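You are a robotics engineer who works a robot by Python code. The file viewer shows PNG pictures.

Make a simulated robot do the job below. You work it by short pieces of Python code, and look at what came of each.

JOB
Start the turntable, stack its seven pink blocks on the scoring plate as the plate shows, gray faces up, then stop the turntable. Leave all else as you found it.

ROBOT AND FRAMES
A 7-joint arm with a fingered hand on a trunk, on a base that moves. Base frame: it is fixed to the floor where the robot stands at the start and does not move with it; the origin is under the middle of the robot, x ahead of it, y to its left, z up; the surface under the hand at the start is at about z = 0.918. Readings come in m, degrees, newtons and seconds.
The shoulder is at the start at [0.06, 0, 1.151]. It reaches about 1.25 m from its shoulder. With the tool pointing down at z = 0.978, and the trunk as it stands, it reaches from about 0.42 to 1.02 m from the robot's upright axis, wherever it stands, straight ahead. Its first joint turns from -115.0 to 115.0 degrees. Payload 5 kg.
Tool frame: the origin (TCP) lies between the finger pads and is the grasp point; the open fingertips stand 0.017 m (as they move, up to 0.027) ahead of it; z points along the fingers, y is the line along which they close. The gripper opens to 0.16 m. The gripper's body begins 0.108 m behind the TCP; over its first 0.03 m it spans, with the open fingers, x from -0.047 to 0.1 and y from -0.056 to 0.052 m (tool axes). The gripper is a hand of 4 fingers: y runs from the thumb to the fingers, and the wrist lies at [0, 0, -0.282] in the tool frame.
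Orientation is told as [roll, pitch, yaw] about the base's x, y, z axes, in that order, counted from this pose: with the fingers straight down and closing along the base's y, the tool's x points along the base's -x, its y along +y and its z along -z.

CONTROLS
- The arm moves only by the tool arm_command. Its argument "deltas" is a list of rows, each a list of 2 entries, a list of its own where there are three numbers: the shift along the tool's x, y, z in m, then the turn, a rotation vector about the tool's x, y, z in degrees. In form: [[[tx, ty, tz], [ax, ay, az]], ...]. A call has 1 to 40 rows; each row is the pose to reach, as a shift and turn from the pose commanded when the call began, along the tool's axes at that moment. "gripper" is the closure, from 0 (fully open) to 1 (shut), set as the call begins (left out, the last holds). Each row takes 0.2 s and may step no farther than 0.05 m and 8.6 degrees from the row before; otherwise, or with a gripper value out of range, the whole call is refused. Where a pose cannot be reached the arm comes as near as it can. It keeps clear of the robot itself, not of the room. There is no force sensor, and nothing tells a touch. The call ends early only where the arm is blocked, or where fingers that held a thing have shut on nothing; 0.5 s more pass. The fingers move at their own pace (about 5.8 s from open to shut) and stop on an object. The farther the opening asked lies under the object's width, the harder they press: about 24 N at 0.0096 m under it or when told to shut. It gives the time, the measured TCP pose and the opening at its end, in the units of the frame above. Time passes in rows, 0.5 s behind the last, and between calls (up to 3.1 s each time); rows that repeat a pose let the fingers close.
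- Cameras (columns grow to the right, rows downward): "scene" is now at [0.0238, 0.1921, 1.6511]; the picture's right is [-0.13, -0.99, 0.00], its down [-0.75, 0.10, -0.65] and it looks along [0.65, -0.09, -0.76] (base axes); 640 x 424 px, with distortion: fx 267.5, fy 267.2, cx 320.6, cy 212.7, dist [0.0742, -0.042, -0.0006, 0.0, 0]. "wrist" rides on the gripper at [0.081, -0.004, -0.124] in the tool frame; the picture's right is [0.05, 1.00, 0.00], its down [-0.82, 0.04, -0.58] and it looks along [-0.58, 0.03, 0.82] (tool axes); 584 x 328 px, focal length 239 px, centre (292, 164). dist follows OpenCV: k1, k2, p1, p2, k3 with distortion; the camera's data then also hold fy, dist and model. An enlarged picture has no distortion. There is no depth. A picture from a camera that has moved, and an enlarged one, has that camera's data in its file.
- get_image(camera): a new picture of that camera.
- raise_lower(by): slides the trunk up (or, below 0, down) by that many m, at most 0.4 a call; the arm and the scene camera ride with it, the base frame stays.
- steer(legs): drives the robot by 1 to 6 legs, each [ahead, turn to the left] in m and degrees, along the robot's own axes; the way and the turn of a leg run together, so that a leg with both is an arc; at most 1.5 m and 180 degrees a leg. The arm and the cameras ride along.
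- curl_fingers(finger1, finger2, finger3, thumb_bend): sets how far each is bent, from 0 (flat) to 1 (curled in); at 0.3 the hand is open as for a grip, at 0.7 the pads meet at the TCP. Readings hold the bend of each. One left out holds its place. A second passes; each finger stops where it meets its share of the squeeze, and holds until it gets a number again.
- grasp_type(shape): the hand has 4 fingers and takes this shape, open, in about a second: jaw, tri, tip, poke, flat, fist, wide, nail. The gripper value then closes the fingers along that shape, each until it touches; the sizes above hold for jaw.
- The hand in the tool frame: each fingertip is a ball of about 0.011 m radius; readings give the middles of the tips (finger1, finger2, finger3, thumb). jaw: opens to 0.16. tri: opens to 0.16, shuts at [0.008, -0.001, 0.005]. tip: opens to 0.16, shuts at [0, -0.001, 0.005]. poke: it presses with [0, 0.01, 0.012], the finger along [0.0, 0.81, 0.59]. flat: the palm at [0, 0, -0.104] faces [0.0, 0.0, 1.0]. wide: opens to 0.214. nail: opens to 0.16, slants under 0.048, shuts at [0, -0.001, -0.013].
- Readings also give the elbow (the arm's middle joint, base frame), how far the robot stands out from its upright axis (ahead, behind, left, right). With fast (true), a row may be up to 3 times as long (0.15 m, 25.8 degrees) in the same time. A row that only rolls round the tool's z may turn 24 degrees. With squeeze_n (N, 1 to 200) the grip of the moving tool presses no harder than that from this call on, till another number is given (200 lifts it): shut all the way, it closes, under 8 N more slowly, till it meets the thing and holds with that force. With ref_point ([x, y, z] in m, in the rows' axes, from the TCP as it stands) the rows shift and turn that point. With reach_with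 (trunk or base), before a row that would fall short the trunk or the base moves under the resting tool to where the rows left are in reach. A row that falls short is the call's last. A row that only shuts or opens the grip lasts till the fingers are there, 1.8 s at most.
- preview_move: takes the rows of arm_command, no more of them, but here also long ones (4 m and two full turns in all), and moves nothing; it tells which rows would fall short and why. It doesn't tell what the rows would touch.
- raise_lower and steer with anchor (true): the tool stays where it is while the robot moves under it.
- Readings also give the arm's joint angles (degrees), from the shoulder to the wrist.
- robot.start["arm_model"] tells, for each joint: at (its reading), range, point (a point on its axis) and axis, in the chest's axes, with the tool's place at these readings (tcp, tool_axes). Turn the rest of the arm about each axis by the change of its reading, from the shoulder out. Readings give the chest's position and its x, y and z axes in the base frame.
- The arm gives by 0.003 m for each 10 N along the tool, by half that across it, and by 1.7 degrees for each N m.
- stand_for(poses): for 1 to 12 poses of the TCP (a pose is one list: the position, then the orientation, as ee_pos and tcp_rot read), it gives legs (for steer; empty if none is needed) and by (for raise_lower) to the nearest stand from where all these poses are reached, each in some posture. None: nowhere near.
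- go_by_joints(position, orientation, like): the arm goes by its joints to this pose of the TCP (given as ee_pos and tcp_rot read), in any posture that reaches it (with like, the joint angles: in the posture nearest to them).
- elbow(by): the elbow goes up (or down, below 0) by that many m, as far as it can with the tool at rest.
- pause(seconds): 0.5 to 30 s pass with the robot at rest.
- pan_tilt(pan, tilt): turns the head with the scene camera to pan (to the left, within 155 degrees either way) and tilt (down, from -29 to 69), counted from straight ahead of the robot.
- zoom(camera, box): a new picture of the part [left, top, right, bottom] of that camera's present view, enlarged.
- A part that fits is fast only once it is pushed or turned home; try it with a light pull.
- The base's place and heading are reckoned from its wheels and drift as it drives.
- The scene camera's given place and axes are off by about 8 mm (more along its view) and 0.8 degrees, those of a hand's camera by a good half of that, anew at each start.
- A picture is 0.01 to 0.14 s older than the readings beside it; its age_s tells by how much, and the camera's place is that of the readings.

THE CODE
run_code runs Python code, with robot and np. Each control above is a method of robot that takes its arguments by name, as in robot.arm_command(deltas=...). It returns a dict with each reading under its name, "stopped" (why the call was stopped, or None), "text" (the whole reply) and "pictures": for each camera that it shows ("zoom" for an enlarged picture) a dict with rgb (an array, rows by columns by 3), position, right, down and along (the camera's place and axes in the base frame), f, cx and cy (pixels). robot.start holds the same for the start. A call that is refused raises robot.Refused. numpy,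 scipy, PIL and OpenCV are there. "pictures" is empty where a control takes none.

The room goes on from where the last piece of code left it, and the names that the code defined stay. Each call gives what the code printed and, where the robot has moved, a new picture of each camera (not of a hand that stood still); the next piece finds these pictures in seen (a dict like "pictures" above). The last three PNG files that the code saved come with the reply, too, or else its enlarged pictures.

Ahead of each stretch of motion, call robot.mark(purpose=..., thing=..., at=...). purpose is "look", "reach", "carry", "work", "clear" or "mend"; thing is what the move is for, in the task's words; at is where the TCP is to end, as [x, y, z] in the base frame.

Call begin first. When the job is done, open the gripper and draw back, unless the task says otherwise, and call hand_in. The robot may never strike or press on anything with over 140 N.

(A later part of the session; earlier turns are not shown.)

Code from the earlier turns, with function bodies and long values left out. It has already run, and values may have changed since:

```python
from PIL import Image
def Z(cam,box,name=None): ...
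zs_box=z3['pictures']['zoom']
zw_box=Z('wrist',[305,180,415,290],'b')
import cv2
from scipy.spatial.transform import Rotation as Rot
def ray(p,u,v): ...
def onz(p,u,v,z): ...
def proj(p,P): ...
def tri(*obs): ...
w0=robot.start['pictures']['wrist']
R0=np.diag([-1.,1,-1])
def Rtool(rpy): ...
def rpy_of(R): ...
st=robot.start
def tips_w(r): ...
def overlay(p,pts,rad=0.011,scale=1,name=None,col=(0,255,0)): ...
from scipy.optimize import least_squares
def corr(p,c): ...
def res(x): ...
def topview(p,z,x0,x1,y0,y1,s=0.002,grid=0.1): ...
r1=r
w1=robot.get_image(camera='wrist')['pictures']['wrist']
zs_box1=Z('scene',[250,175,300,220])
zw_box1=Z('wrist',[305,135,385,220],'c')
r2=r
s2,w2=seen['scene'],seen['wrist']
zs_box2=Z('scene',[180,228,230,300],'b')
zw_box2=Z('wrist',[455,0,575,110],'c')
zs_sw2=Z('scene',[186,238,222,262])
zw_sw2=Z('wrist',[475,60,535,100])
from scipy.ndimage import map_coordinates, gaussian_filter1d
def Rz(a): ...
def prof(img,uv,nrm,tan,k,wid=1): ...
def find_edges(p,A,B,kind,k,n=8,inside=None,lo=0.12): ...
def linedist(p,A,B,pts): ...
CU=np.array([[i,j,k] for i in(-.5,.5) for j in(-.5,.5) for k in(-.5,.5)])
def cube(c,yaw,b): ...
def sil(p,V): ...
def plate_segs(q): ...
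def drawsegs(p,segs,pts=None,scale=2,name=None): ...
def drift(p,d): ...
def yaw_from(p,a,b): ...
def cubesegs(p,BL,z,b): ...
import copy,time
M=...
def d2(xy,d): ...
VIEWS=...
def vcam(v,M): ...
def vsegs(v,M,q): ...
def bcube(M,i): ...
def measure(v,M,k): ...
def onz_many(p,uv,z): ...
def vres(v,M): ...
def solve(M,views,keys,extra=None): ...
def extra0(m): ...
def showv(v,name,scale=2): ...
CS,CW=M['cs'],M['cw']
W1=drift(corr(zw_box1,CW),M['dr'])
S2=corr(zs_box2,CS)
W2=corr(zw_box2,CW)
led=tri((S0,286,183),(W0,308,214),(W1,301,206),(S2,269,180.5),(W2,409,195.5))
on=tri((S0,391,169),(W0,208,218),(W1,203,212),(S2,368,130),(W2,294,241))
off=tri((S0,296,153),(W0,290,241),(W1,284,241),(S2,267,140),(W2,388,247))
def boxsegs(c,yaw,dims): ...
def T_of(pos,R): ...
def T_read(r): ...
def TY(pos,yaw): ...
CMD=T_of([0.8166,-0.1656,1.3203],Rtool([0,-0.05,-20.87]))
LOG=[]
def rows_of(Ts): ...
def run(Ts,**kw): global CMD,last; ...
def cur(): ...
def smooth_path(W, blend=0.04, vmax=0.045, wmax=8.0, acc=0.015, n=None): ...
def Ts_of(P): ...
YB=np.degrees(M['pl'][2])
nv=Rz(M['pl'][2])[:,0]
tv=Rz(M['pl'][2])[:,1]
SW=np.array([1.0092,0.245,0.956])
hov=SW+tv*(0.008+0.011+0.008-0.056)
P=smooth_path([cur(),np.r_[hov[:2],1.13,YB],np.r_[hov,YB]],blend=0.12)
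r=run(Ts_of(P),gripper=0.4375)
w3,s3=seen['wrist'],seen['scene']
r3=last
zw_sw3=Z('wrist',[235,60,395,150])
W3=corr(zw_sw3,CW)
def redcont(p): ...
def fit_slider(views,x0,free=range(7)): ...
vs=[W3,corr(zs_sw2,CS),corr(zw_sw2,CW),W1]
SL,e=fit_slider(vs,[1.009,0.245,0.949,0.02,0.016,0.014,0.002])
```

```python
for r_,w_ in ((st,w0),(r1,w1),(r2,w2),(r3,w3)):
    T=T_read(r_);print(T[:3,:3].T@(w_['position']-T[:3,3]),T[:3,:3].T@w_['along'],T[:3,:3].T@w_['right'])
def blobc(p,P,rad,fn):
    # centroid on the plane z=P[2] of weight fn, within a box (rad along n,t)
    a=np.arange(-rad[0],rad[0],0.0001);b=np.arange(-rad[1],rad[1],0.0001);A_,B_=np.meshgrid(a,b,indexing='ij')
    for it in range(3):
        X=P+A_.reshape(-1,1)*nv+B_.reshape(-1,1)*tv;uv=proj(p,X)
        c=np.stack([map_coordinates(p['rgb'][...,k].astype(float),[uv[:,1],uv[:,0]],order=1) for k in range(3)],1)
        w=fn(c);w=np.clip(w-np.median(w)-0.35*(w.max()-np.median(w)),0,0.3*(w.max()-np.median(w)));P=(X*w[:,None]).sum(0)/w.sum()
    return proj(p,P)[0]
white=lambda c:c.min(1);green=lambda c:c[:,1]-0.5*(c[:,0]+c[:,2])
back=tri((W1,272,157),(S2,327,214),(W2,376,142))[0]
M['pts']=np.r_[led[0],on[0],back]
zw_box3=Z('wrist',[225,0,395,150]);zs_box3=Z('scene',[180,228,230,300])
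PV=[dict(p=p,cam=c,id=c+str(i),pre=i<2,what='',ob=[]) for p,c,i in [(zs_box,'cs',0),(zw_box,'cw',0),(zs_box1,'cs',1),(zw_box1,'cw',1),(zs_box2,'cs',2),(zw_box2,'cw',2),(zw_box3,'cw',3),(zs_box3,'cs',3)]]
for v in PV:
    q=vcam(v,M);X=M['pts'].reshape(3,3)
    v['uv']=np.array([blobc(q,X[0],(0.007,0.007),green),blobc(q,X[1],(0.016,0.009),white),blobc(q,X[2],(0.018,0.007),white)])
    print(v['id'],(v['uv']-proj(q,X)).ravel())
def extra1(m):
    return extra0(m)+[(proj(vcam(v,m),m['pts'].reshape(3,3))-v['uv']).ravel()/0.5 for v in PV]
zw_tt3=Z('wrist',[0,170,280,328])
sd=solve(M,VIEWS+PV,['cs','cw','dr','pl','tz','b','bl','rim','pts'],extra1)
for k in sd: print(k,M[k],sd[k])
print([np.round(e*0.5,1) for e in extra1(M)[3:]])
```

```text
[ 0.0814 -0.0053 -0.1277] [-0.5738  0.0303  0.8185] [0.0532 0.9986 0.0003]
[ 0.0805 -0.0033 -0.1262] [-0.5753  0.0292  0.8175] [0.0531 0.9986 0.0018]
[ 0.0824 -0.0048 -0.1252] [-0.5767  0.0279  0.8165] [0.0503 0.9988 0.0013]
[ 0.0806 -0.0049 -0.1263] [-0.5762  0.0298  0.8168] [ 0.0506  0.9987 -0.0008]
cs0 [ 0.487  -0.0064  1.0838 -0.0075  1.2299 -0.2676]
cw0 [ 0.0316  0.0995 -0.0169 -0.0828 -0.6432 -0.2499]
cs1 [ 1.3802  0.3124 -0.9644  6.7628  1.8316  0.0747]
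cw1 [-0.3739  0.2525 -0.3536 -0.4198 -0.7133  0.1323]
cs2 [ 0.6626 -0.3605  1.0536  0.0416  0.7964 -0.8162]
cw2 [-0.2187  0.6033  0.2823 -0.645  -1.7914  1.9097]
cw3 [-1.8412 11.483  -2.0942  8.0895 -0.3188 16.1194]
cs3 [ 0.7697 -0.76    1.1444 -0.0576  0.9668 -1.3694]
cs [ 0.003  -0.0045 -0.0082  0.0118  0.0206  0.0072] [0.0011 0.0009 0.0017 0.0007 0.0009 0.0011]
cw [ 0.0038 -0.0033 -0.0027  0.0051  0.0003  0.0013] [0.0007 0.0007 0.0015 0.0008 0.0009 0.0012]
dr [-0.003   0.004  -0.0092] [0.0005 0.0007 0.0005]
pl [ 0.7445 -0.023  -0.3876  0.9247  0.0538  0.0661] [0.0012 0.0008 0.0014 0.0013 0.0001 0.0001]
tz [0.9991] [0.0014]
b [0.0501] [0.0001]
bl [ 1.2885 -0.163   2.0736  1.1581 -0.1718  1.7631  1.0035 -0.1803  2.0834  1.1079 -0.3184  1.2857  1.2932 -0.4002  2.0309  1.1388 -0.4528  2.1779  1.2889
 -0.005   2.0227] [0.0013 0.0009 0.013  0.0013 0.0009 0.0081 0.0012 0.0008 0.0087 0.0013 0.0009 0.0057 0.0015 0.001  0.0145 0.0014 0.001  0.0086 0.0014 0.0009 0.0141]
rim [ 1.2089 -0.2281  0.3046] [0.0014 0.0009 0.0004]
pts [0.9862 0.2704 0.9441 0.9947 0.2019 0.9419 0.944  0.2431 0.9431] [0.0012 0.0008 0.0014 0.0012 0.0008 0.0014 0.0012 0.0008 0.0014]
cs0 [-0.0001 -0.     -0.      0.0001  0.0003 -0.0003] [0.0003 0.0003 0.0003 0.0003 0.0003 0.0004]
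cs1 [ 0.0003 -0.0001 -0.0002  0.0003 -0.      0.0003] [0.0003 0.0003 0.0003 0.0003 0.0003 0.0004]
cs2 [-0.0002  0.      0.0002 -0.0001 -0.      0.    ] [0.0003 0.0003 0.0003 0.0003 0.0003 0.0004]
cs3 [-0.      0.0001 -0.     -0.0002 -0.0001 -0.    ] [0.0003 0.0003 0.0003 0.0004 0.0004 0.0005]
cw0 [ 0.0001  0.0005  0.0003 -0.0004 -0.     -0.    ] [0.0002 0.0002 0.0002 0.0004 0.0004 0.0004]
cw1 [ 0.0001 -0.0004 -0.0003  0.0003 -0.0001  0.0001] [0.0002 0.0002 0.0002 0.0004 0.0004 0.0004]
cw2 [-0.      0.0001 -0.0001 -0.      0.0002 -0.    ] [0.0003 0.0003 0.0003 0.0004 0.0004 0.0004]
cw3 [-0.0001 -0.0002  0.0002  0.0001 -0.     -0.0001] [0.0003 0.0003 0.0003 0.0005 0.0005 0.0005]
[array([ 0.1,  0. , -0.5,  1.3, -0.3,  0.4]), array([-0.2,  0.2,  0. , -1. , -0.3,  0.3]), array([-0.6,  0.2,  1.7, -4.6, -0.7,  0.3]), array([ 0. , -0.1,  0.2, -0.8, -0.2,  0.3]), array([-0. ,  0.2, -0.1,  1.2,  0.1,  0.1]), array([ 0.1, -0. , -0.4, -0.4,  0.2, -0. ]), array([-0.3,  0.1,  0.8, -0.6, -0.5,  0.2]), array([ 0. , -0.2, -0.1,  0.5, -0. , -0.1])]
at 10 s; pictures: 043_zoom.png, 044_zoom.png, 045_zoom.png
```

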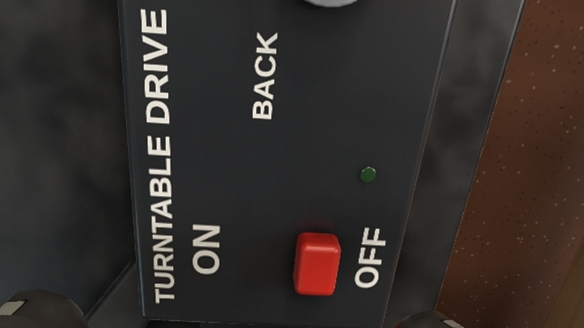

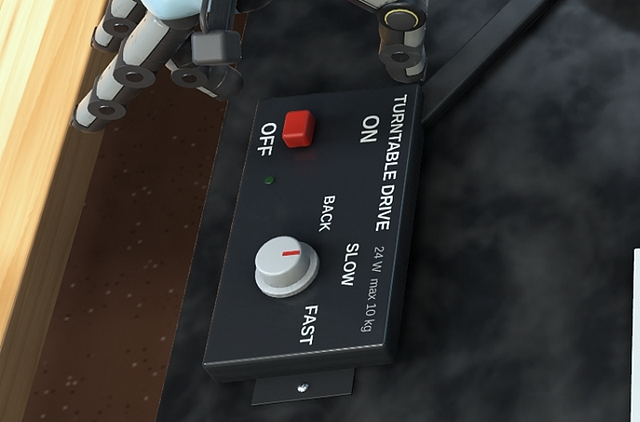

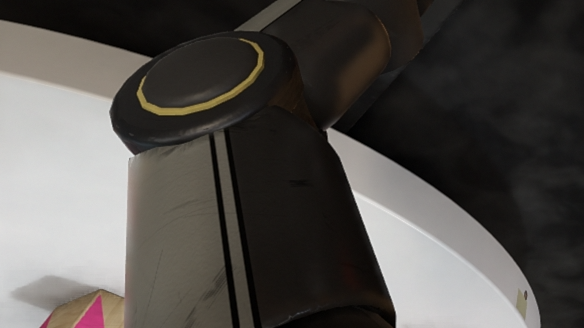

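```python
CS,CW=M['cs'],M['cw'];YB=np.degrees(M['pl'][2]);nv=Rz(M['pl'][2])[:,0];tv=Rz(M['pl'][2])[:,1]
W3=corr(zw_sw3,CW+M['cw3'])
vs=[W3,corr(zs_sw2,CS+M['cs2']),corr(zw_sw2,CW+M['cw2'])]
SL,e=fit_slider(vs,[1.011,0.244,0.95,0.02,0.016,0.014,0.002]);print(SL,e)
pon=onz(W3,263/2,393/2,0.9425);poff=onz(W3,808/2,422/2,0.9425)
print('labels along t rel. slider',(pon-SL[:3])@tv,(poff-SL[:3])@tv,'n',(pon-SL[:3])@nv,(poff-SL[:3])@nv)
drawsegs(W3,boxsegs(SL[:3],M['pl'][2],SL[3:6]),name='a');
def T_cam(w): return T_of(w['position'],np.stack([corr(w,np.zeros(6))[a] for a in('right','down','along')],1))
PAIRS=[(T_read(r_),T_cam(w_)) for r_,w_ in ((st,w0),(r1,w1),(r2,w2),(r3,w3))]
def meanT(Ts): return T_of(np.mean([T[:3,3] for T in Ts],0),Rot.from_matrix([T[:3,:3] for T in Ts]).mean().as_matrix())
X_ct=meanT([np.linalg.inv(c)@t for t,c in PAIRS])
def tool_from_cam(w): return T_cam(w)@X_ct
for w_ in (w0,w1,w2,w3):
    T=tool_from_cam(w_);print(T[:3,3],rpy_of(T[:3,:3]))
print(CMD[:3,3],rpy_of(CMD[:3,:3]))
```

```text
[1.0114 0.2429 0.9519 0.022  0.0158 0.014  0.0022] 0.6899995084980023
labels along t rel. slider -0.04411090951325367 0.02375305719846136 n 0.0003656067443166312 0.00021385261967729567
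[0.6469 0.1028 1.1203] [ 0.0128  0.0165 -0.0167]
[0.6476 0.1033 1.3201] [-0.0632 -0.0899 -0.0234]
[ 0.8156 -0.1658  1.3203] [ -0.0332  -0.0825 -20.9897]
[0.9996 0.2166 1.0184] [  0.1834   0.056  -21.6703]
[0.9985 0.2181 1.02  ] [  0.       0.     -21.7232]
at 10 s; pictures: a.png
```

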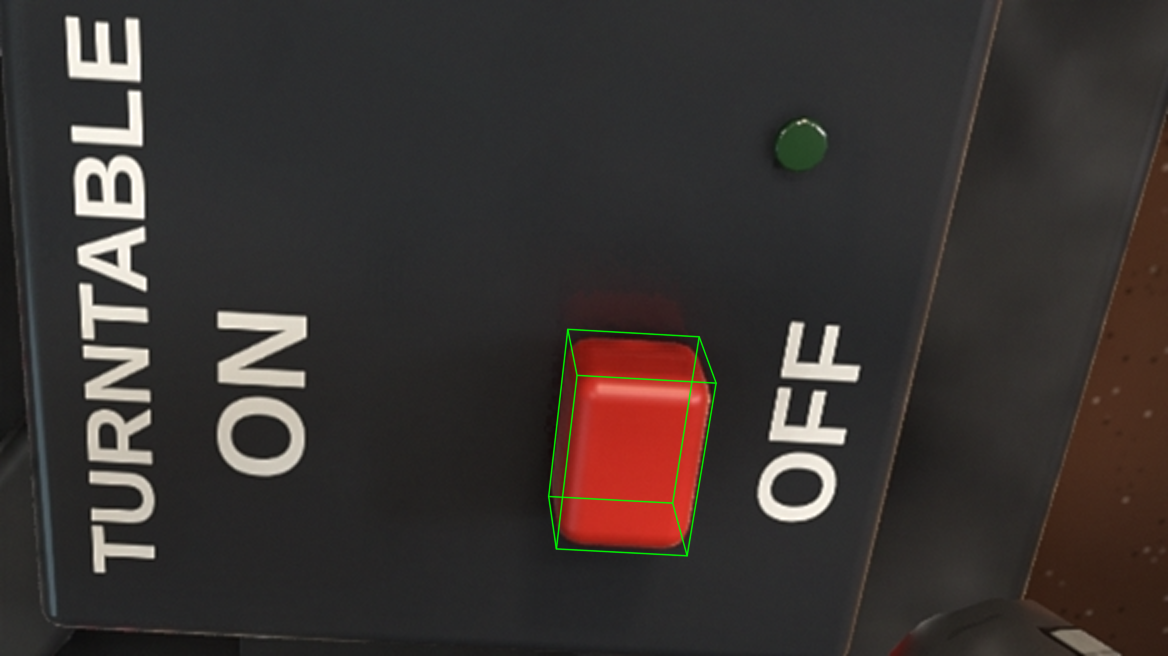

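```python
def sync(w):
    global CMD
    CMD=tool_from_cam(w)
sync(w3)
def swp(t,z): p=SL[:3]+tv*t;return np.r_[p[:2],z,YB]
P=np.vstack([smooth_path([cur(),swp(-0.031,0.9635)],acc=0.008),[swp(t,0.9632) for t in(-0.034,-0.039,-0.044,-0.049,-0.054,-0.0575,-0.0588)]])
robot.mark(purpose='work',thing='turntable switch',at=[float(a) for a in P[-1,:3]])
r=run(Ts_of(P));print(r['fingertips'])
w4=r['pictures'].get('wrist');print(r['pictures'].keys())
zw_sw4=Z('wrist',[240,90,420,200],'a')
```

```text
t 13.0 pos [0.9876, 0.1889, 0.9664] rot [-0.5, 0.1, -22.1] err mm [-1.5  0.4  3.2] gap 0.0911 stopped None J [-30.0, 61.2, 14.4, 77.8, -18.7, 43.7, -38.0]
[[0.0298, 0.1231, -0.0125], [-0.0001, 0.0568, 0.0054], [-0.0306, 0.1246, -0.0155], [-0.0008, -0.0577, 0.0036]]
dict_keys([])
at 14 s; pictures: scene, wrist, a.png
```

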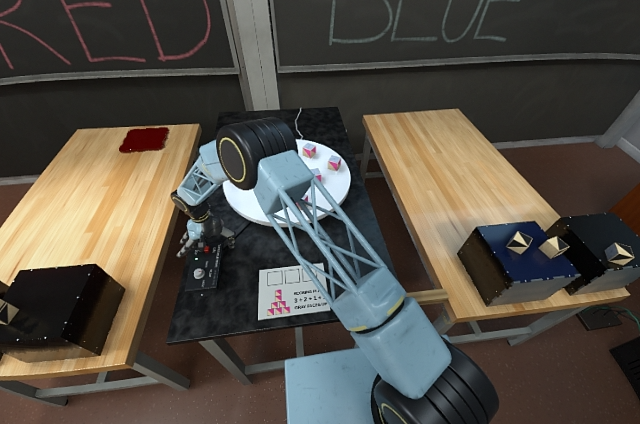

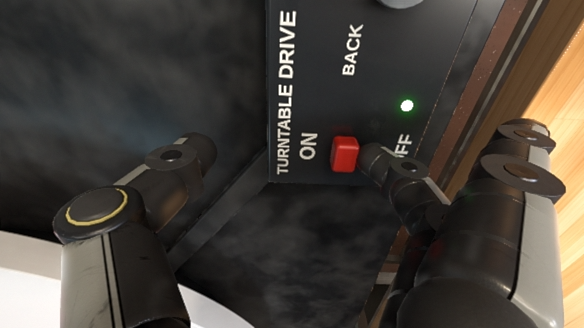

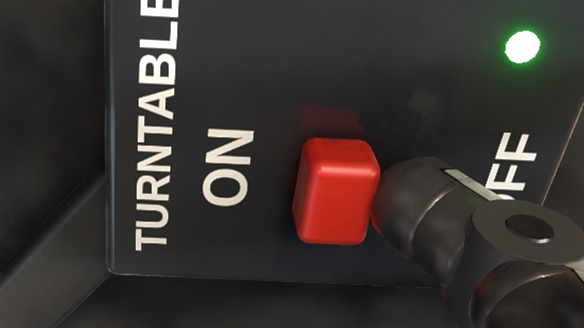

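```python
w4=seen['wrist'];T=tool_from_cam(w4);print(T[:3,3],rpy_of(T[:3,:3]))
P=smooth_path([cur(),swp(-0.054,0.972),swp(-0.06,1.04),swp(-0.10,1.11)],blend=0.02)
robot.mark(purpose='clear',thing='turntable switch',at=[float(a) for a in P[-1,:3]])
r=run(Ts_of(P));print(r['fingertips'])
def ZT(cam,box,name=None):
    rr=robot.zoom(camera=cam,box=[float(b) for b in box]);z=rr['pictures']['zoom'];z['t']=rr.get('t');z['cam']=cam;z['text']=rr['text']
    if name: Image.fromarray(z['rgb']).save(name+'.png')
    return z
seq=[]
for i in range(4):
    t0=time.time();z=ZT('scene',[218,135,356,230],'a' if i==0 else 'b');seq.append(z);print(z['t'],z['age_s'],time.time()-t0)
print(z['text'])
```

```text
[0.989  0.1879 0.9637] [ -0.4867   0.0717 -22.1456]
t 16.0 pos [0.9713, 0.1505, 1.1124] rot [-0.5, 0.1, -22.1] err mm [-2.3  0.2  2.4] gap 0.0893 stopped None J [-25.5, 47.8, 17.0, 84.2, -16.5, 50.8, -41.1]
[[0.0298, 0.1231, -0.0125], [0.0, 0.0549, 0.0059], [-0.0306, 0.1246, -0.0155], [-0.0008, -0.0577, 0.0036]]
None 0.022 1.4778399467468262
None 0.051 1.8430933952331543
None 0.05 1.6951947212219238
None 0.046 1.6381492614746094
4.47 times; it has an f, cx and cy of its own
at 18 s; pictures: scene, wrist, a.png, b.png
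```

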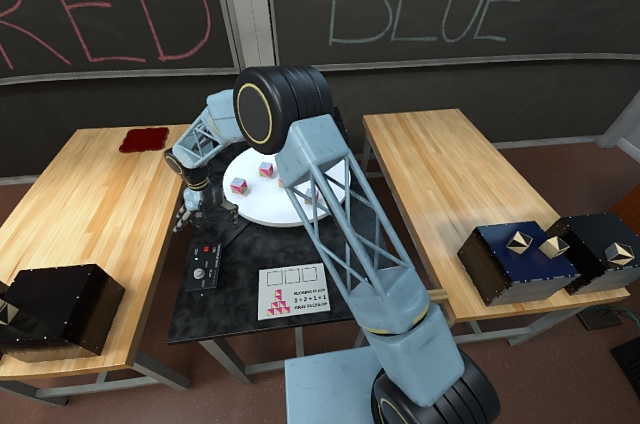

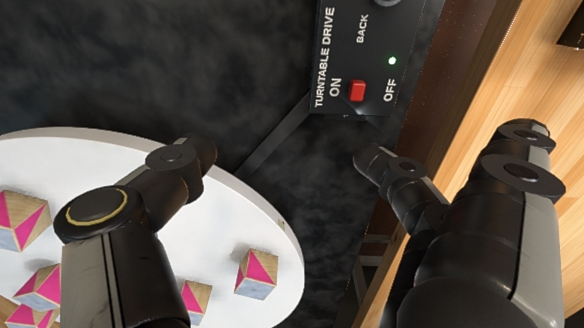

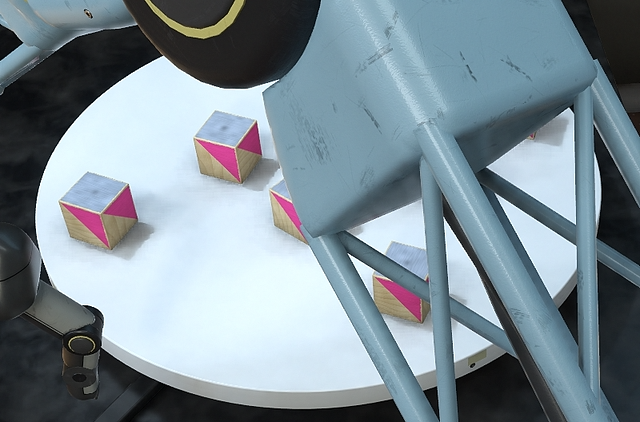

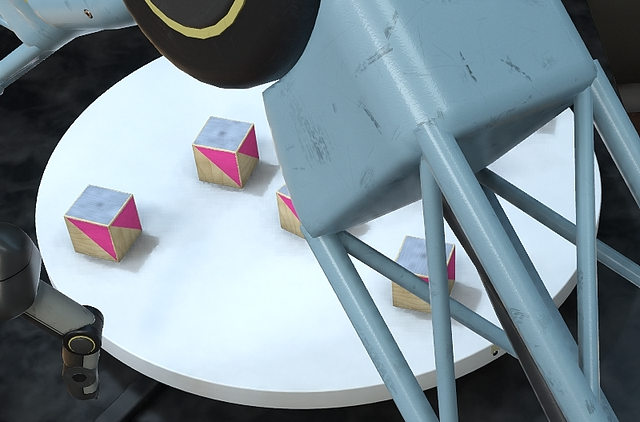

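```python
w5=seen['wrist'];s5=seen['scene'];T=tool_from_cam(w5);print(T[:3,3],rpy_of(T[:3,:3]),CMD[:3,3])
g=[]
g.append(robot.get_image(camera='wrist'));print(g[-1].keys(),g[-1]['text'])
time.sleep(3)
g.append(robot.get_image(camera='wrist'))
g.append(robot.get_image(camera='wrist'))
print([(a.get('t'),a['pictures']['wrist']['age_s']) for a in g])
BS=0.0501
def blk(i,th):
    x,y,a=M['bl'][3*i:3*i+3];C=M['rim'][:2]
    p=C+(Rz(th)[:2,:2]@(np.array([x,y])-C));return np.r_[p,M['tz'][0]+BS/2],a+th
LEFT=list(range(7))
def pinkmask(p):
    im=p['rgb'].astype(float);return (im[...,0]>1.7*im[...,1])&(im[...,2]>1.15*im[...,1])&(im[...,0]>70)
def fit_theta(p,cam,th0,span=0.0,ids=None,ks=(6,3,2.5),name=None):
    q=corr(p,M[cam]);ids=LEFT if ids is None else ids
    def meas(th,k):
        ob=[]
        for b in ids:
            c,a=blk(b,th);V=cube(c,a,BS)
            if ((V-q['position'])@q['along']).min()<0.03: continue
            for i,j in sil(q,V):
                e=find_edges(q,V[i],V[j],'cube',k,n=5,inside=c)
                if len(e)>=3: ob.append((b,i,j,np.array(e)))
        return ob
    def rs(th,ob):
        out=[]
        for b,i,j,e in ob:
            V=cube(*blk(b,th),BS);out.append(linedist(q,V[i],V[j],e))
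        return np.concatenate(out) if out else np.zeros(0)
    th=th0
    if span:
        c=np.arange(th0-span,th0+span,0.02);sc=[(np.abs(rs(t,meas(t,4)))<2.5).sum() for t in c];th=c[int(np.argmax(sc))]
    for k in ks:
        ob=meas(th,k);s=least_squares(lambda x:rs(x[0],ob),[th],loss='cauchy',f_scale=1.0,x_scale=0.01);th=s.x[0]
    if name:
        S=[]
        for b in ids:
            V=cube(*blk(b,th),BS)
            if ((V-q['position'])@q['along']).min()>0.03: S+=[(V[i],V[j]) for i,j in sil(q,V)]
        drawsegs(q,S,np.concatenate([o[3] for o in ob]),name=name)
    return th,len(s.fun),float(np.median(np.abs(s.fun)))
for z in seq: print(fit_theta(z,'cs',0.25,0.15),z['age_s'])
print('seen',fit_theta(w5,'cw',0.35,0.15,name='a'),w5['age_s'])
for a in g: print(fit_theta(a['pictures']['wrist'],'cw',0.6,0.35,name='b'))
```

```text
[0.972  0.1508 1.1114] [ -0.3808   0.1338 -22.0786] [0.9736 0.1503 1.11  ]
dict_keys(['stopped', 'text', 'taken', 'pictures']) taken
[(None, 0.054), (None, 0.052), (None, 0.054)]
(np.float64(0.20151827548896323), 57, 0.24525257341894058) 0.022
(np.float64(0.23005718112284976), 59, 0.1731163858137901) 0.051
(np.float64(0.2596840168002524), 64, 0.2977726770286312) 0.05
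(np.float64(0.2909219939471466), 61, 0.30188237759664444) 0.046
seen (np.float64(0.3136113318350685), 58, 0.20815957144007508) 0.036
(np.float64(0.519055057804908), 56, 0.328486154333098)
(np.float64(0.712380894003729), 49, 0.308112875832317)
(np.float64(0.7338767749534774), 49, 0.2563022098300279)
at 26 s; pictures: a.png, b.png
```

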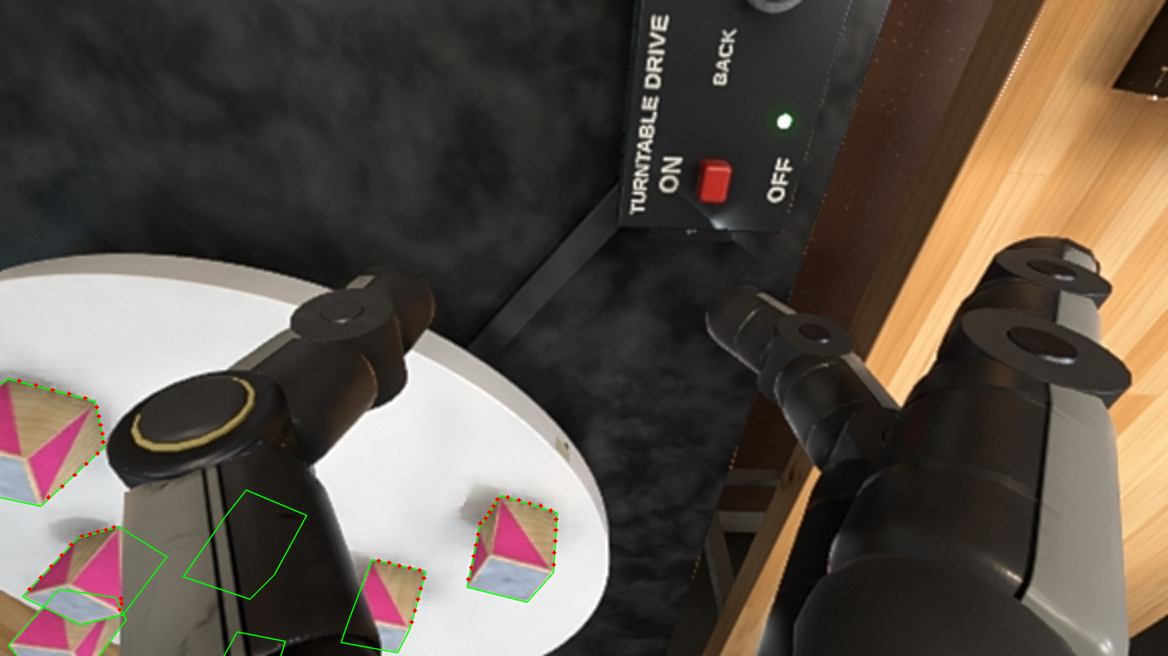

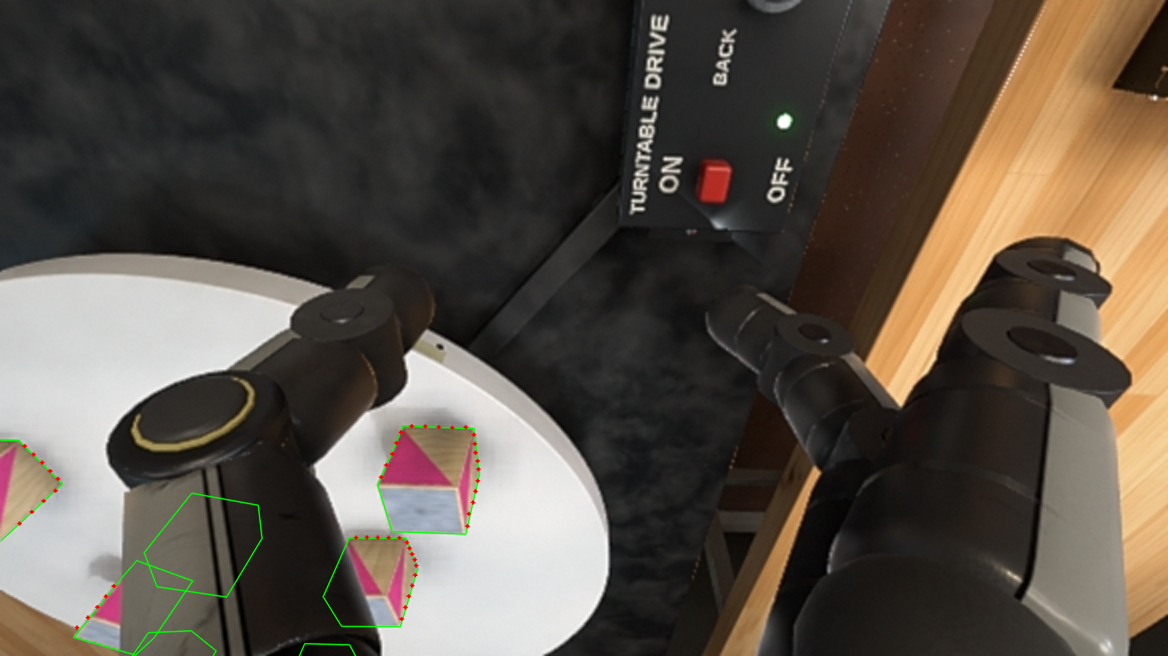

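```python
OM=0.0545; ZG=M['tz'][0]+BS-0.012+0.005; ZH=ZG+0.048; G_OPEN=0.375
def clearance(i,yaw,th,ids):
    c,a=blk(i,th);R=Rtool([0,0,yaw])
    pts=[(0.03,0.123,0.014),(-0.03,0.124,0.014),(0.03,0.108,0.014),(-0.03,0.108,0.014),(0,0.058,0.013),(0,-0.06,0.014)]
    m=1
    for j in ids:
        if j==i: continue
        cj,aj=blk(j,th)
        for x,y,rad in pts:
            d=np.abs(Rz(aj).T@(c+R@np.array([x,y,0])-cj))[:2]-BS/2
            m=min(m,np.linalg.norm(np.maximum(d,0))-rad)
    return m
ROB=np.array([0.175,-0.032])
ids=list(range(7))
for i,th in ((6,1.45),(0,2.6),(4,3.9),(5,4.8),(3,5.5),(2,6.3),(1,6.95)):
    c,a=blk(i,th);ys=sorted([(np.degrees(a)+90*k+250)%360-250 for k in range(4)])
    print(i,c,round(np.linalg.norm(c[:2]-ROB),3),[(round(y),round(clearance(i,y,th,ids),3)) for y in ys]);ids.remove(i)
t0=time.time();print(fit_theta(g[-1]['pictures']['wrist'],'cw',0.72,0.04),time.time()-t0)
t0=time.time();print(fit_theta(g[-1]['pictures']['wrist'],'cw',0.72,0.0),time.time()-t0)
```

```text
6 [ 0.9971 -0.1218  1.0242] 0.827 [(-161, np.float64(0.044)), (-71, np.float64(0.001)), (19, np.float64(0.102)), (109, np.float64(0.058))]
0 [ 1.1071 -0.2428  1.0242] 0.956 [(-182, np.float64(0.054)), (-92, np.float64(-0.014)), (-2, np.float64(0.068)), (88, np.float64(0.034))]
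4 [ 1.0293 -0.1611  1.0242] 0.864 [(-200, np.float64(0.059)), (-110, np.float64(0.059)), (-20, np.float64(-0.0)), (70, np.float64(0.121))]
5 [ 0.9789 -0.1779  1.0242] 0.817 [(-230, np.float64(0.044)), (-140, np.float64(0.073)), (-50, np.float64(-0.014)), (40, np.float64(0.08))]
3 [ 1.0736 -0.2208  1.0242] 0.918 [(-241, np.float64(0.047)), (-151, np.float64(0.09)), (-61, np.float64(-0.001)), (29, np.float64(0.026))]
2 [ 1.0027 -0.1838  1.0242] 0.842 [(-240, np.float64(0.059)), (-150, np.float64(0.067)), (-60, np.float64(-0.007)), (30, np.float64(0.096))]
1 [ 1.1342 -0.2152  1.0242] 0.976 [(-221, 1), (-131, 1), (-41, 1), (49, 1)]
(np.float64(0.7338767746412037), 49, 0.2563018129780764) 0.33687281608581543
(np.float64(0.7338767746412037), 49, 0.2563018129780764) 0.1253492832183838
at 26 s; pictures: none, as the robot has not moved
```

```python
def pic(cam='wrist'):
    p=robot.get_image(camera=cam)['pictures'][cam];p['wall']=time.time();return p
def pose_at(i,th,k,z):
    c,a=blk(i,th);return np.r_[c[:2],z,np.degrees(a)+90*k]
p=pic();th,n_,e_=fit_theta(p,'cw',0.93,0.06);print(th,n_,e_)
assert n_>20 and e_<0.6
th_h=th+OM*(1.0+1.8+0.5+0.6+3.6+0.9+0.3)
tgt=pose_at(6,th_h,-2,ZH);print(th_h,tgt)
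P=smooth_path([cur(),tgt]);print(len(P))
robot.mark(purpose='reach',thing='first pink block',at=[float(tgt[0]),float(tgt[1]),float(ZG)])
r=run(Ts_of(P),gripper=G_OPEN)
```

```text
0.9356298650232212 33 0.20161333296873607
1.4097798650232214 [ 1.0015 -0.1134  1.0902 16.665 ]
9
t 31.6 pos [0.9996, -0.1134, 1.092] rot [0.1, 0.1, 16.3] err mm [-1.9 -0.   1.8] gap 0.0972 stopped None J [-0.1, 51.1, 25.9, 83.9, -25.8, 51.1, -93.3]
at 32 s; pictures: scene, wrist
```

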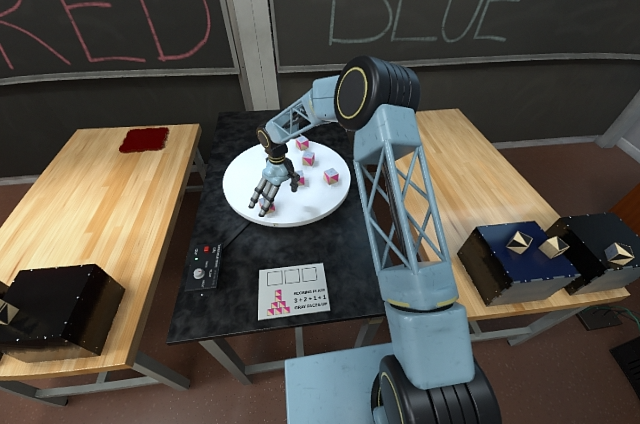

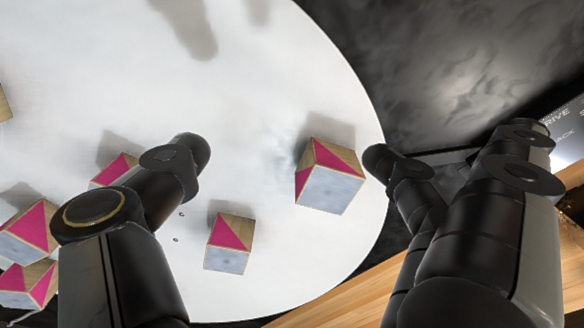

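```python
w6=seen['wrist'];s6=seen['scene'];PAIRS.append((T_read(last),T_cam(w6)))
th6=fit_theta(w6,'cw',1.16,0.06);print(th6,w6['age_s'],'scene',fit_theta(s6,'cs',th6[0],0.0,ks=(2,1.5)))
def fit_cube(q,c,a,ks=(6,3,2),free=(0,1,3),kind='cube',name=None,n=8):
    x=np.r_[c,a,0,0,BS];free=list(free)
    def V_(x): return cube(x[:3],Rot.from_rotvec([x[4],x[5],0]).as_matrix()@Rz(x[3]),x[6])
    for k in ks:
        V=V_(x);ob=[]
        for i,j in sil(q,V):
            e=find_edges(q,V[i],V[j],kind,k,n=n,inside=x[:3])
            if len(e)>=3: ob.append((i,j,np.array(e)))
        def f(y):
            z=x.copy();z[free]=y;V=V_(z);return np.concatenate([linedist(q,V[i],V[j],e) for i,j,e in ob])
        s=least_squares(f,x[free],loss='cauchy',f_scale=0.7,x_scale=np.array([.001,.001,.001,.03,.03,.03,.001])[free]);x[free]=s.x
    if name:
        V=V_(x);drawsegs(q,[(V[i],V[j]) for i,j in sil(q,V)],np.concatenate([o[2] for o in ob]),name=name,scale=3)
    return x,len(s.fun),float(np.median(np.abs(s.fun)))
q=corr(w6,CW)
for i in (6,0):
    c,a=blk(i,th6[0]);t0=time.time();x,n_,e_=fit_cube(q,c,a);print(i,(x[:3]-c)*1e3,np.degrees(x[3]-a),n_,e_,time.time()-t0)
    x,n_,e_=fit_cube(q,c,a,free=(0,1,2,3),name='a' if i==6 else None);print(i,(x[:3]-c)*1e3,np.degrees(x[3]-a),n_,e_)
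print('omega',(th6[0]-0.2015)/(31.6-16.0))
T=tool_from_cam(w6);print(T[:3,3],rpy_of(T[:3,:3]))
```

```text
(np.float64(1.106609929423842), 47, 1.3013263523547574) 0.027 scene (np.float64(1.100942655738685), 85, 0.2469659892266961)
6 [ 2.574  -0.7342  0.    ] 0.4521305169495951 27 0.16855080528293107 0.04453420639038086
6 [ 3.4456 -0.0797 -2.1395] -0.1719976001598523 27 0.07312992285957409
0 [ 1.7301 -1.853   0.    ] -0.6189033375516835 39 0.12451630291874431 0.04729342460632324
0 [ 1.0955 -1.8804  0.5925] -0.5606017990931946 40 0.12408562158721476
omega 0.0580198672707591
[ 1.0002 -0.1141  1.0914] [ 0.0697  0.1035 16.2058]
at 32 s; pictures: a.png
```

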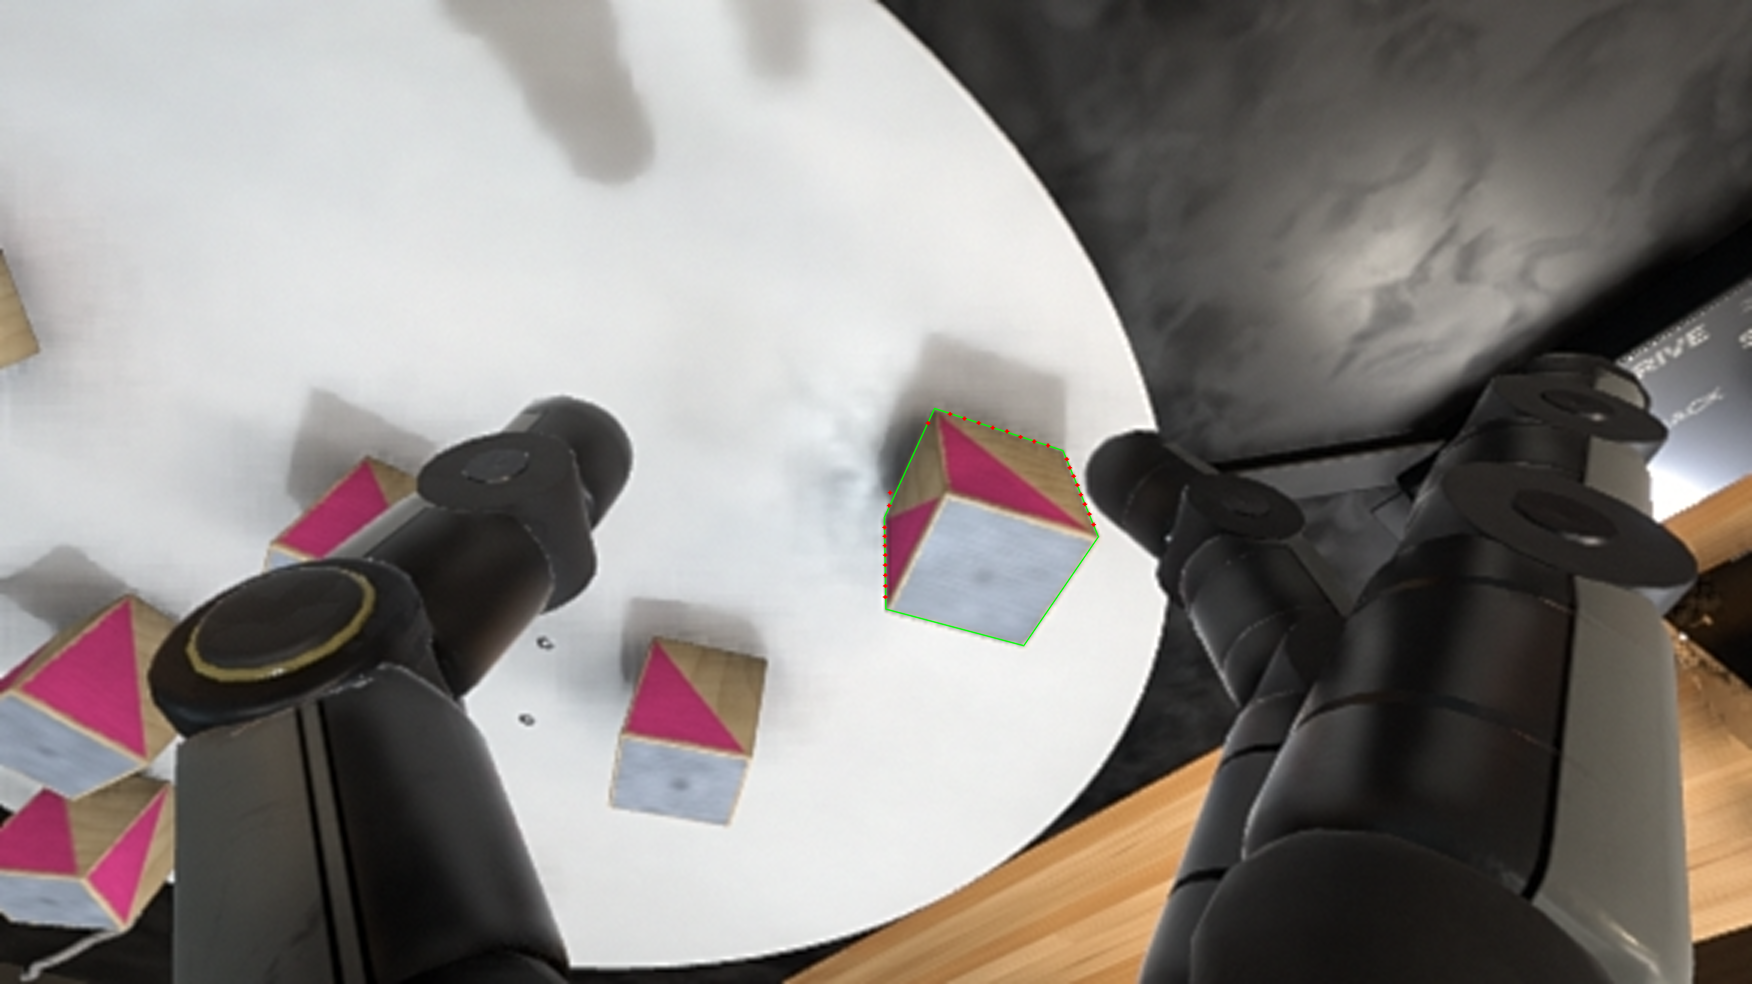

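```python
OM=0.0578;G_SHUT=0.75
def sstep(s): s=np.clip(s,0,1);return s*s*(3-2*s)
def grab_rows(i,th_guess,span=0.05,nhold=13):
    global wg,thg
    p=pic();wg=p;th,n_,e_=fit_theta(p,'cw',th_guess,span,ids=[i],ks=(8,4))
    c,a=blk(i,th);x,n2,e2=fit_cube(corr(p,CW),c,a);thg=th
    print('theta',round(th,4),'guess',round(th_guess,4),'off mm',(x[:2]-c[:2])*1e3,'yaw',round(np.degrees(x[3]-a),2),n2,round(e2,2))
    assert n2>=16 and e2<0.5 and np.linalg.norm(x[:2]-c[:2])<0.007 and abs(x[3]-a)<0.07
    sync(p);c0=cur();C=M['rim'][:2];ya=np.degrees(0.5*(x[3]+a));ya+=90*np.round((c0[3]-ya)/90)
    tau0=p['age_s']+0.37+(time.time()-p['wall'])+0.27
    def tr(tau):
        d=OM*tau;return np.r_[C+Rz(d)[:2,:2]@(x[:2]-C),ZG,ya+np.degrees(d)]
    print('lead mm',(tr(tau0+0.4)-c0)*[1e3,1e3,1e3,1])
    assert np.linalg.norm((tr(tau0+0.4)-c0)[:2])<0.04 and abs((tr(tau0+0.4)-c0)[3])<14
    P=[]
    for j in range(nhold):
        t=tr(tau0+0.2*(j+1));w=sstep((j+1)/3);row=c0+(t-c0)*w;row[2]=c0[2]+(ZG-c0[2])*sstep((j+1)/6);P.append(row)
    t=tr(tau0+0.2*(nhold+1));t[2]+=0.005;P.append(t)
    return np.array(P)
P=grab_rows(6,1.31)
up=P[-1].copy();up[2]=1.125
P=np.vstack([P,smooth_path([P[-1],up],acc=0.022)])
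robot.mark(purpose='reach',thing='first pink block',at=[float(a) for a in P[12,:3]])
r=run(Ts_of(P),gripper=G_SHUT);print(r['fingertips'],r['bend'])
```

```text
theta 1.3179 guess 1.31 off mm [3.0704 0.5006] yaw -1.16 32 0.29
lead mm [  6.8831   5.7662 -49.174   -1.3758]
t 40.0 pos [0.9933, -0.138, 1.1279] rot [-0.2, -0.1, 23.0] err mm [ 0.8 -0.9  2.9] gap 0.0461 stopped None J [3.3, 48.6, 28.3, 84.7, -26.5, 53.3, -101.1]
[[0.0308, 0.0948, 0.004], [0.0001, 0.0318, 0.0059], [-0.0299, 0.0943, 0.0048], [-0.0003, -0.0368, 0.0041]] [0.27, 0.6, 0.27, 0.57]
at 40 s; pictures: scene, wrist
```

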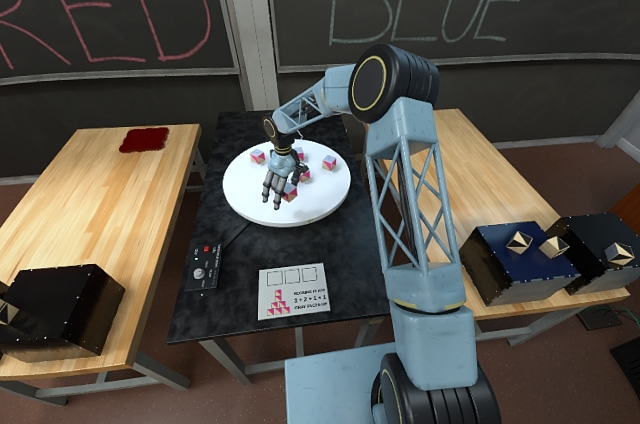

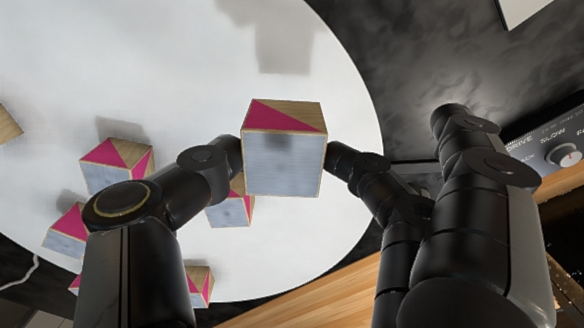

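```python
w7=seen['wrist'];s7=seen['scene'];PAIRS.append((T_read(last),T_cam(w7)));r7=last
zh7=Z('wrist',[190,85,380,210],'a')
PZ=M['pl'][3];PC=np.r_[M['pl'][:2],0]
def slot(off,layer): return PC+tv*off+np.array([0,0,PZ+BS*(layer+0.5)])
YP=YB+90
sync(w7)
tg=slot(-0.066,0)+np.array([0,0,0.018+0.035])
P=smooth_path([cur(),np.r_[tg[:2],1.11,YP],np.r_[tg,YP]],blend=0.09);print(P)
robot.mark(purpose='carry',thing='first pink block',at=[float(tg[0]),float(tg[1]),float(tg[2]-0.035)])
r=run(Ts_of(P));r8=r
zh8=Z('wrist',[150,0,420,210],'b')
zs8=Z('scene',[250,240,338,310],'c')
```

```text
[[ 0.9864 -0.1361  1.1256 24.1263]
 [ 0.9647 -0.1318  1.1244 27.6866]
 [ 0.9284 -0.1248  1.1222 33.6204]
 [ 0.8849 -0.1163  1.1197 40.7411]
 [ 0.8413 -0.1078  1.1171 47.8617]
 [ 0.7978 -0.0993  1.1143 54.9783]
 [ 0.7566 -0.0913  1.101  61.7258]
 [ 0.7282 -0.0858  1.0682 66.3644]
 [ 0.72   -0.0842  1.0323 67.7077]
 [ 0.7195 -0.0841  1.0101 67.7895]
 [ 0.7195 -0.0841  1.0027 67.7895]]
t 46.0 pos [0.7669, -0.0957, 1.105] rot [-0.2, 0.0, 59.3] err mm [ 47.4 -11.6 102.3] gap 0.0393 stopped stopped in row 7: the held thing left the tool; the commanded pose is now the measured one J [14.1, 33.6, 36.8, 122.6, -35.9, 34.5, -121.8]
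at 47 s; pictures: scene, wrist, a.png, b.png, c.png
```

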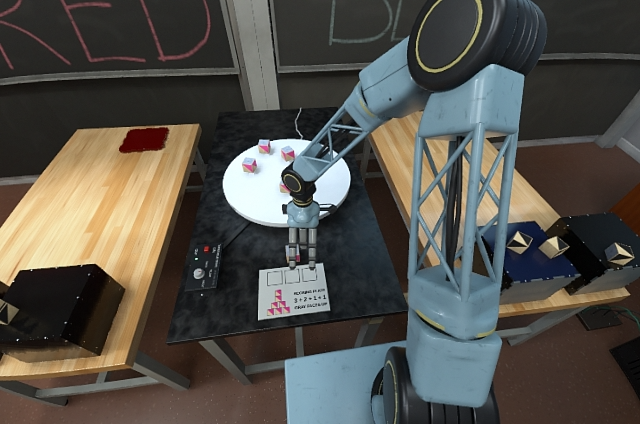

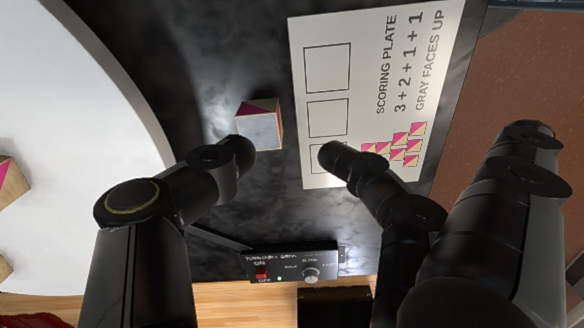

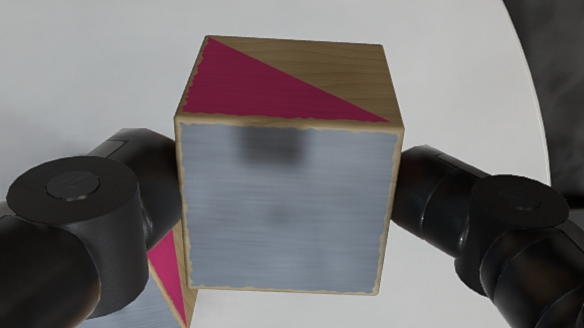

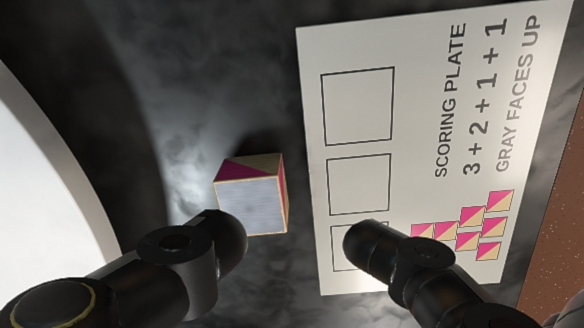

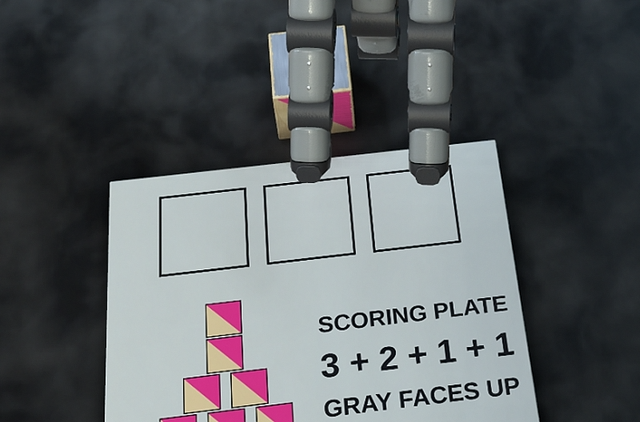

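```python
w8=seen['wrist'];s8=seen['scene'];PAIRS.append((T_read(last),T_cam(w8)))
print(r8['text'])
X_ct=meanT([np.linalg.inv(c)@t for t,c in PAIRS]);print(np.linalg.inv(X_ct)[:3,3])
def resample(src,dst):
    H,W=dst['rgb'].shape[:2];u,v=np.meshgrid(np.arange(W),np.arange(H))
    return cv2.remap(src['rgb'],((u-dst['cx'])/dst['f']*src['f']+src['cx']).astype(np.float32),((v-dst['cy'])/dst['f']*src['f']+src['cy']).astype(np.float32),cv2.INTER_CUBIC)
Image.fromarray(cv2.resize(np.vstack([resample(w7,zh7),zh7['rgb']]),None,fx=1.6,fy=1.6,interpolation=cv2.INTER_CUBIC)).save('a.png')
def toolcam(p):
    # the picture's camera, expressed in an upright frame at the TCP (x=-tool x, y=tool y, z up)
    Tc=T_of([0,0,0],R0)@np.linalg.inv(X_ct);q=dict(p);q['position']=Tc[:3,3];q['right'],q['down'],q['along']=Tc[:3,:3].T
    return corr(q,CW)
q=toolcam(zh7)
obs={(-1,-1,-1):(205,35),(-1,1,-1):(384,44),(-1,-1,1):(173,117),(-1,1,1):(405,127),(1,-1,1):(187,288),(1,1,1):(379,296)}
def f(x): return (proj(q,x[:3]+BS/2*np.array(list(obs))@Rot.from_rotvec(x[3:]).as_matrix().T)-np.array(list(obs.values()))).ravel()
s=least_squares(f,[0,0,-0.018,0,0,0]);print(s.x[:3],np.degrees(s.x[3:]),s.fun)
```

```text
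t: 46.0
ee_pos: [0.7669, -0.0957, 1.105]
tcp_rot: [-0.2, 0.0, 59.3]
finger_gap: 0.0393
shape: tip
bend: [0.04, 0.6, 0.04, 0.6]
fingertips: [[0.03, 0.1221, -0.0122], [0.0001, 0.0318, 0.0059], [-0.0308, 0.1212, -0.0117], [0.0001, -0.032, 0.0041]]
joint angles: [14.1, 33.6, 36.8, 122.6, -35.9, 34.5, -121.8]
elbow: [0.4969, -0.2078, 1.7494]
joints allow a turn about the tool's z of: [360.0, -80.0]
trunk travel left (down, up): [-0.706, 0.284]
robot x, y, heading: [0.1751, -0.0326, -20.7]
stands out: [0.661, 0.31, 0.35, 0.35]
chest position: [0.1752, -0.031, 1.3503]
chest axes: [[0.9339, -0.3574, -0.0006], [0.3574, 0.9339, -0.0002], [0.0006, 0.0, 1.0]]
head pan, tilt: [-7.7, 49.3]
stopped in row 7: the held thing left the tool; the commanded pose is now the measured one
[ 0.0811 -0.0045 -0.1261]
[ 0.0021 -0.0021 -0.0208] [0.1655 0.3102 0.0045] [ 0.5757 -0.4083 -0.6237 -0.482   0.2221 -0.5635 -0.359   0.2265  0.6312  0.8725 -0.4327  0.3678]
at 47 s; pictures: a.png
```

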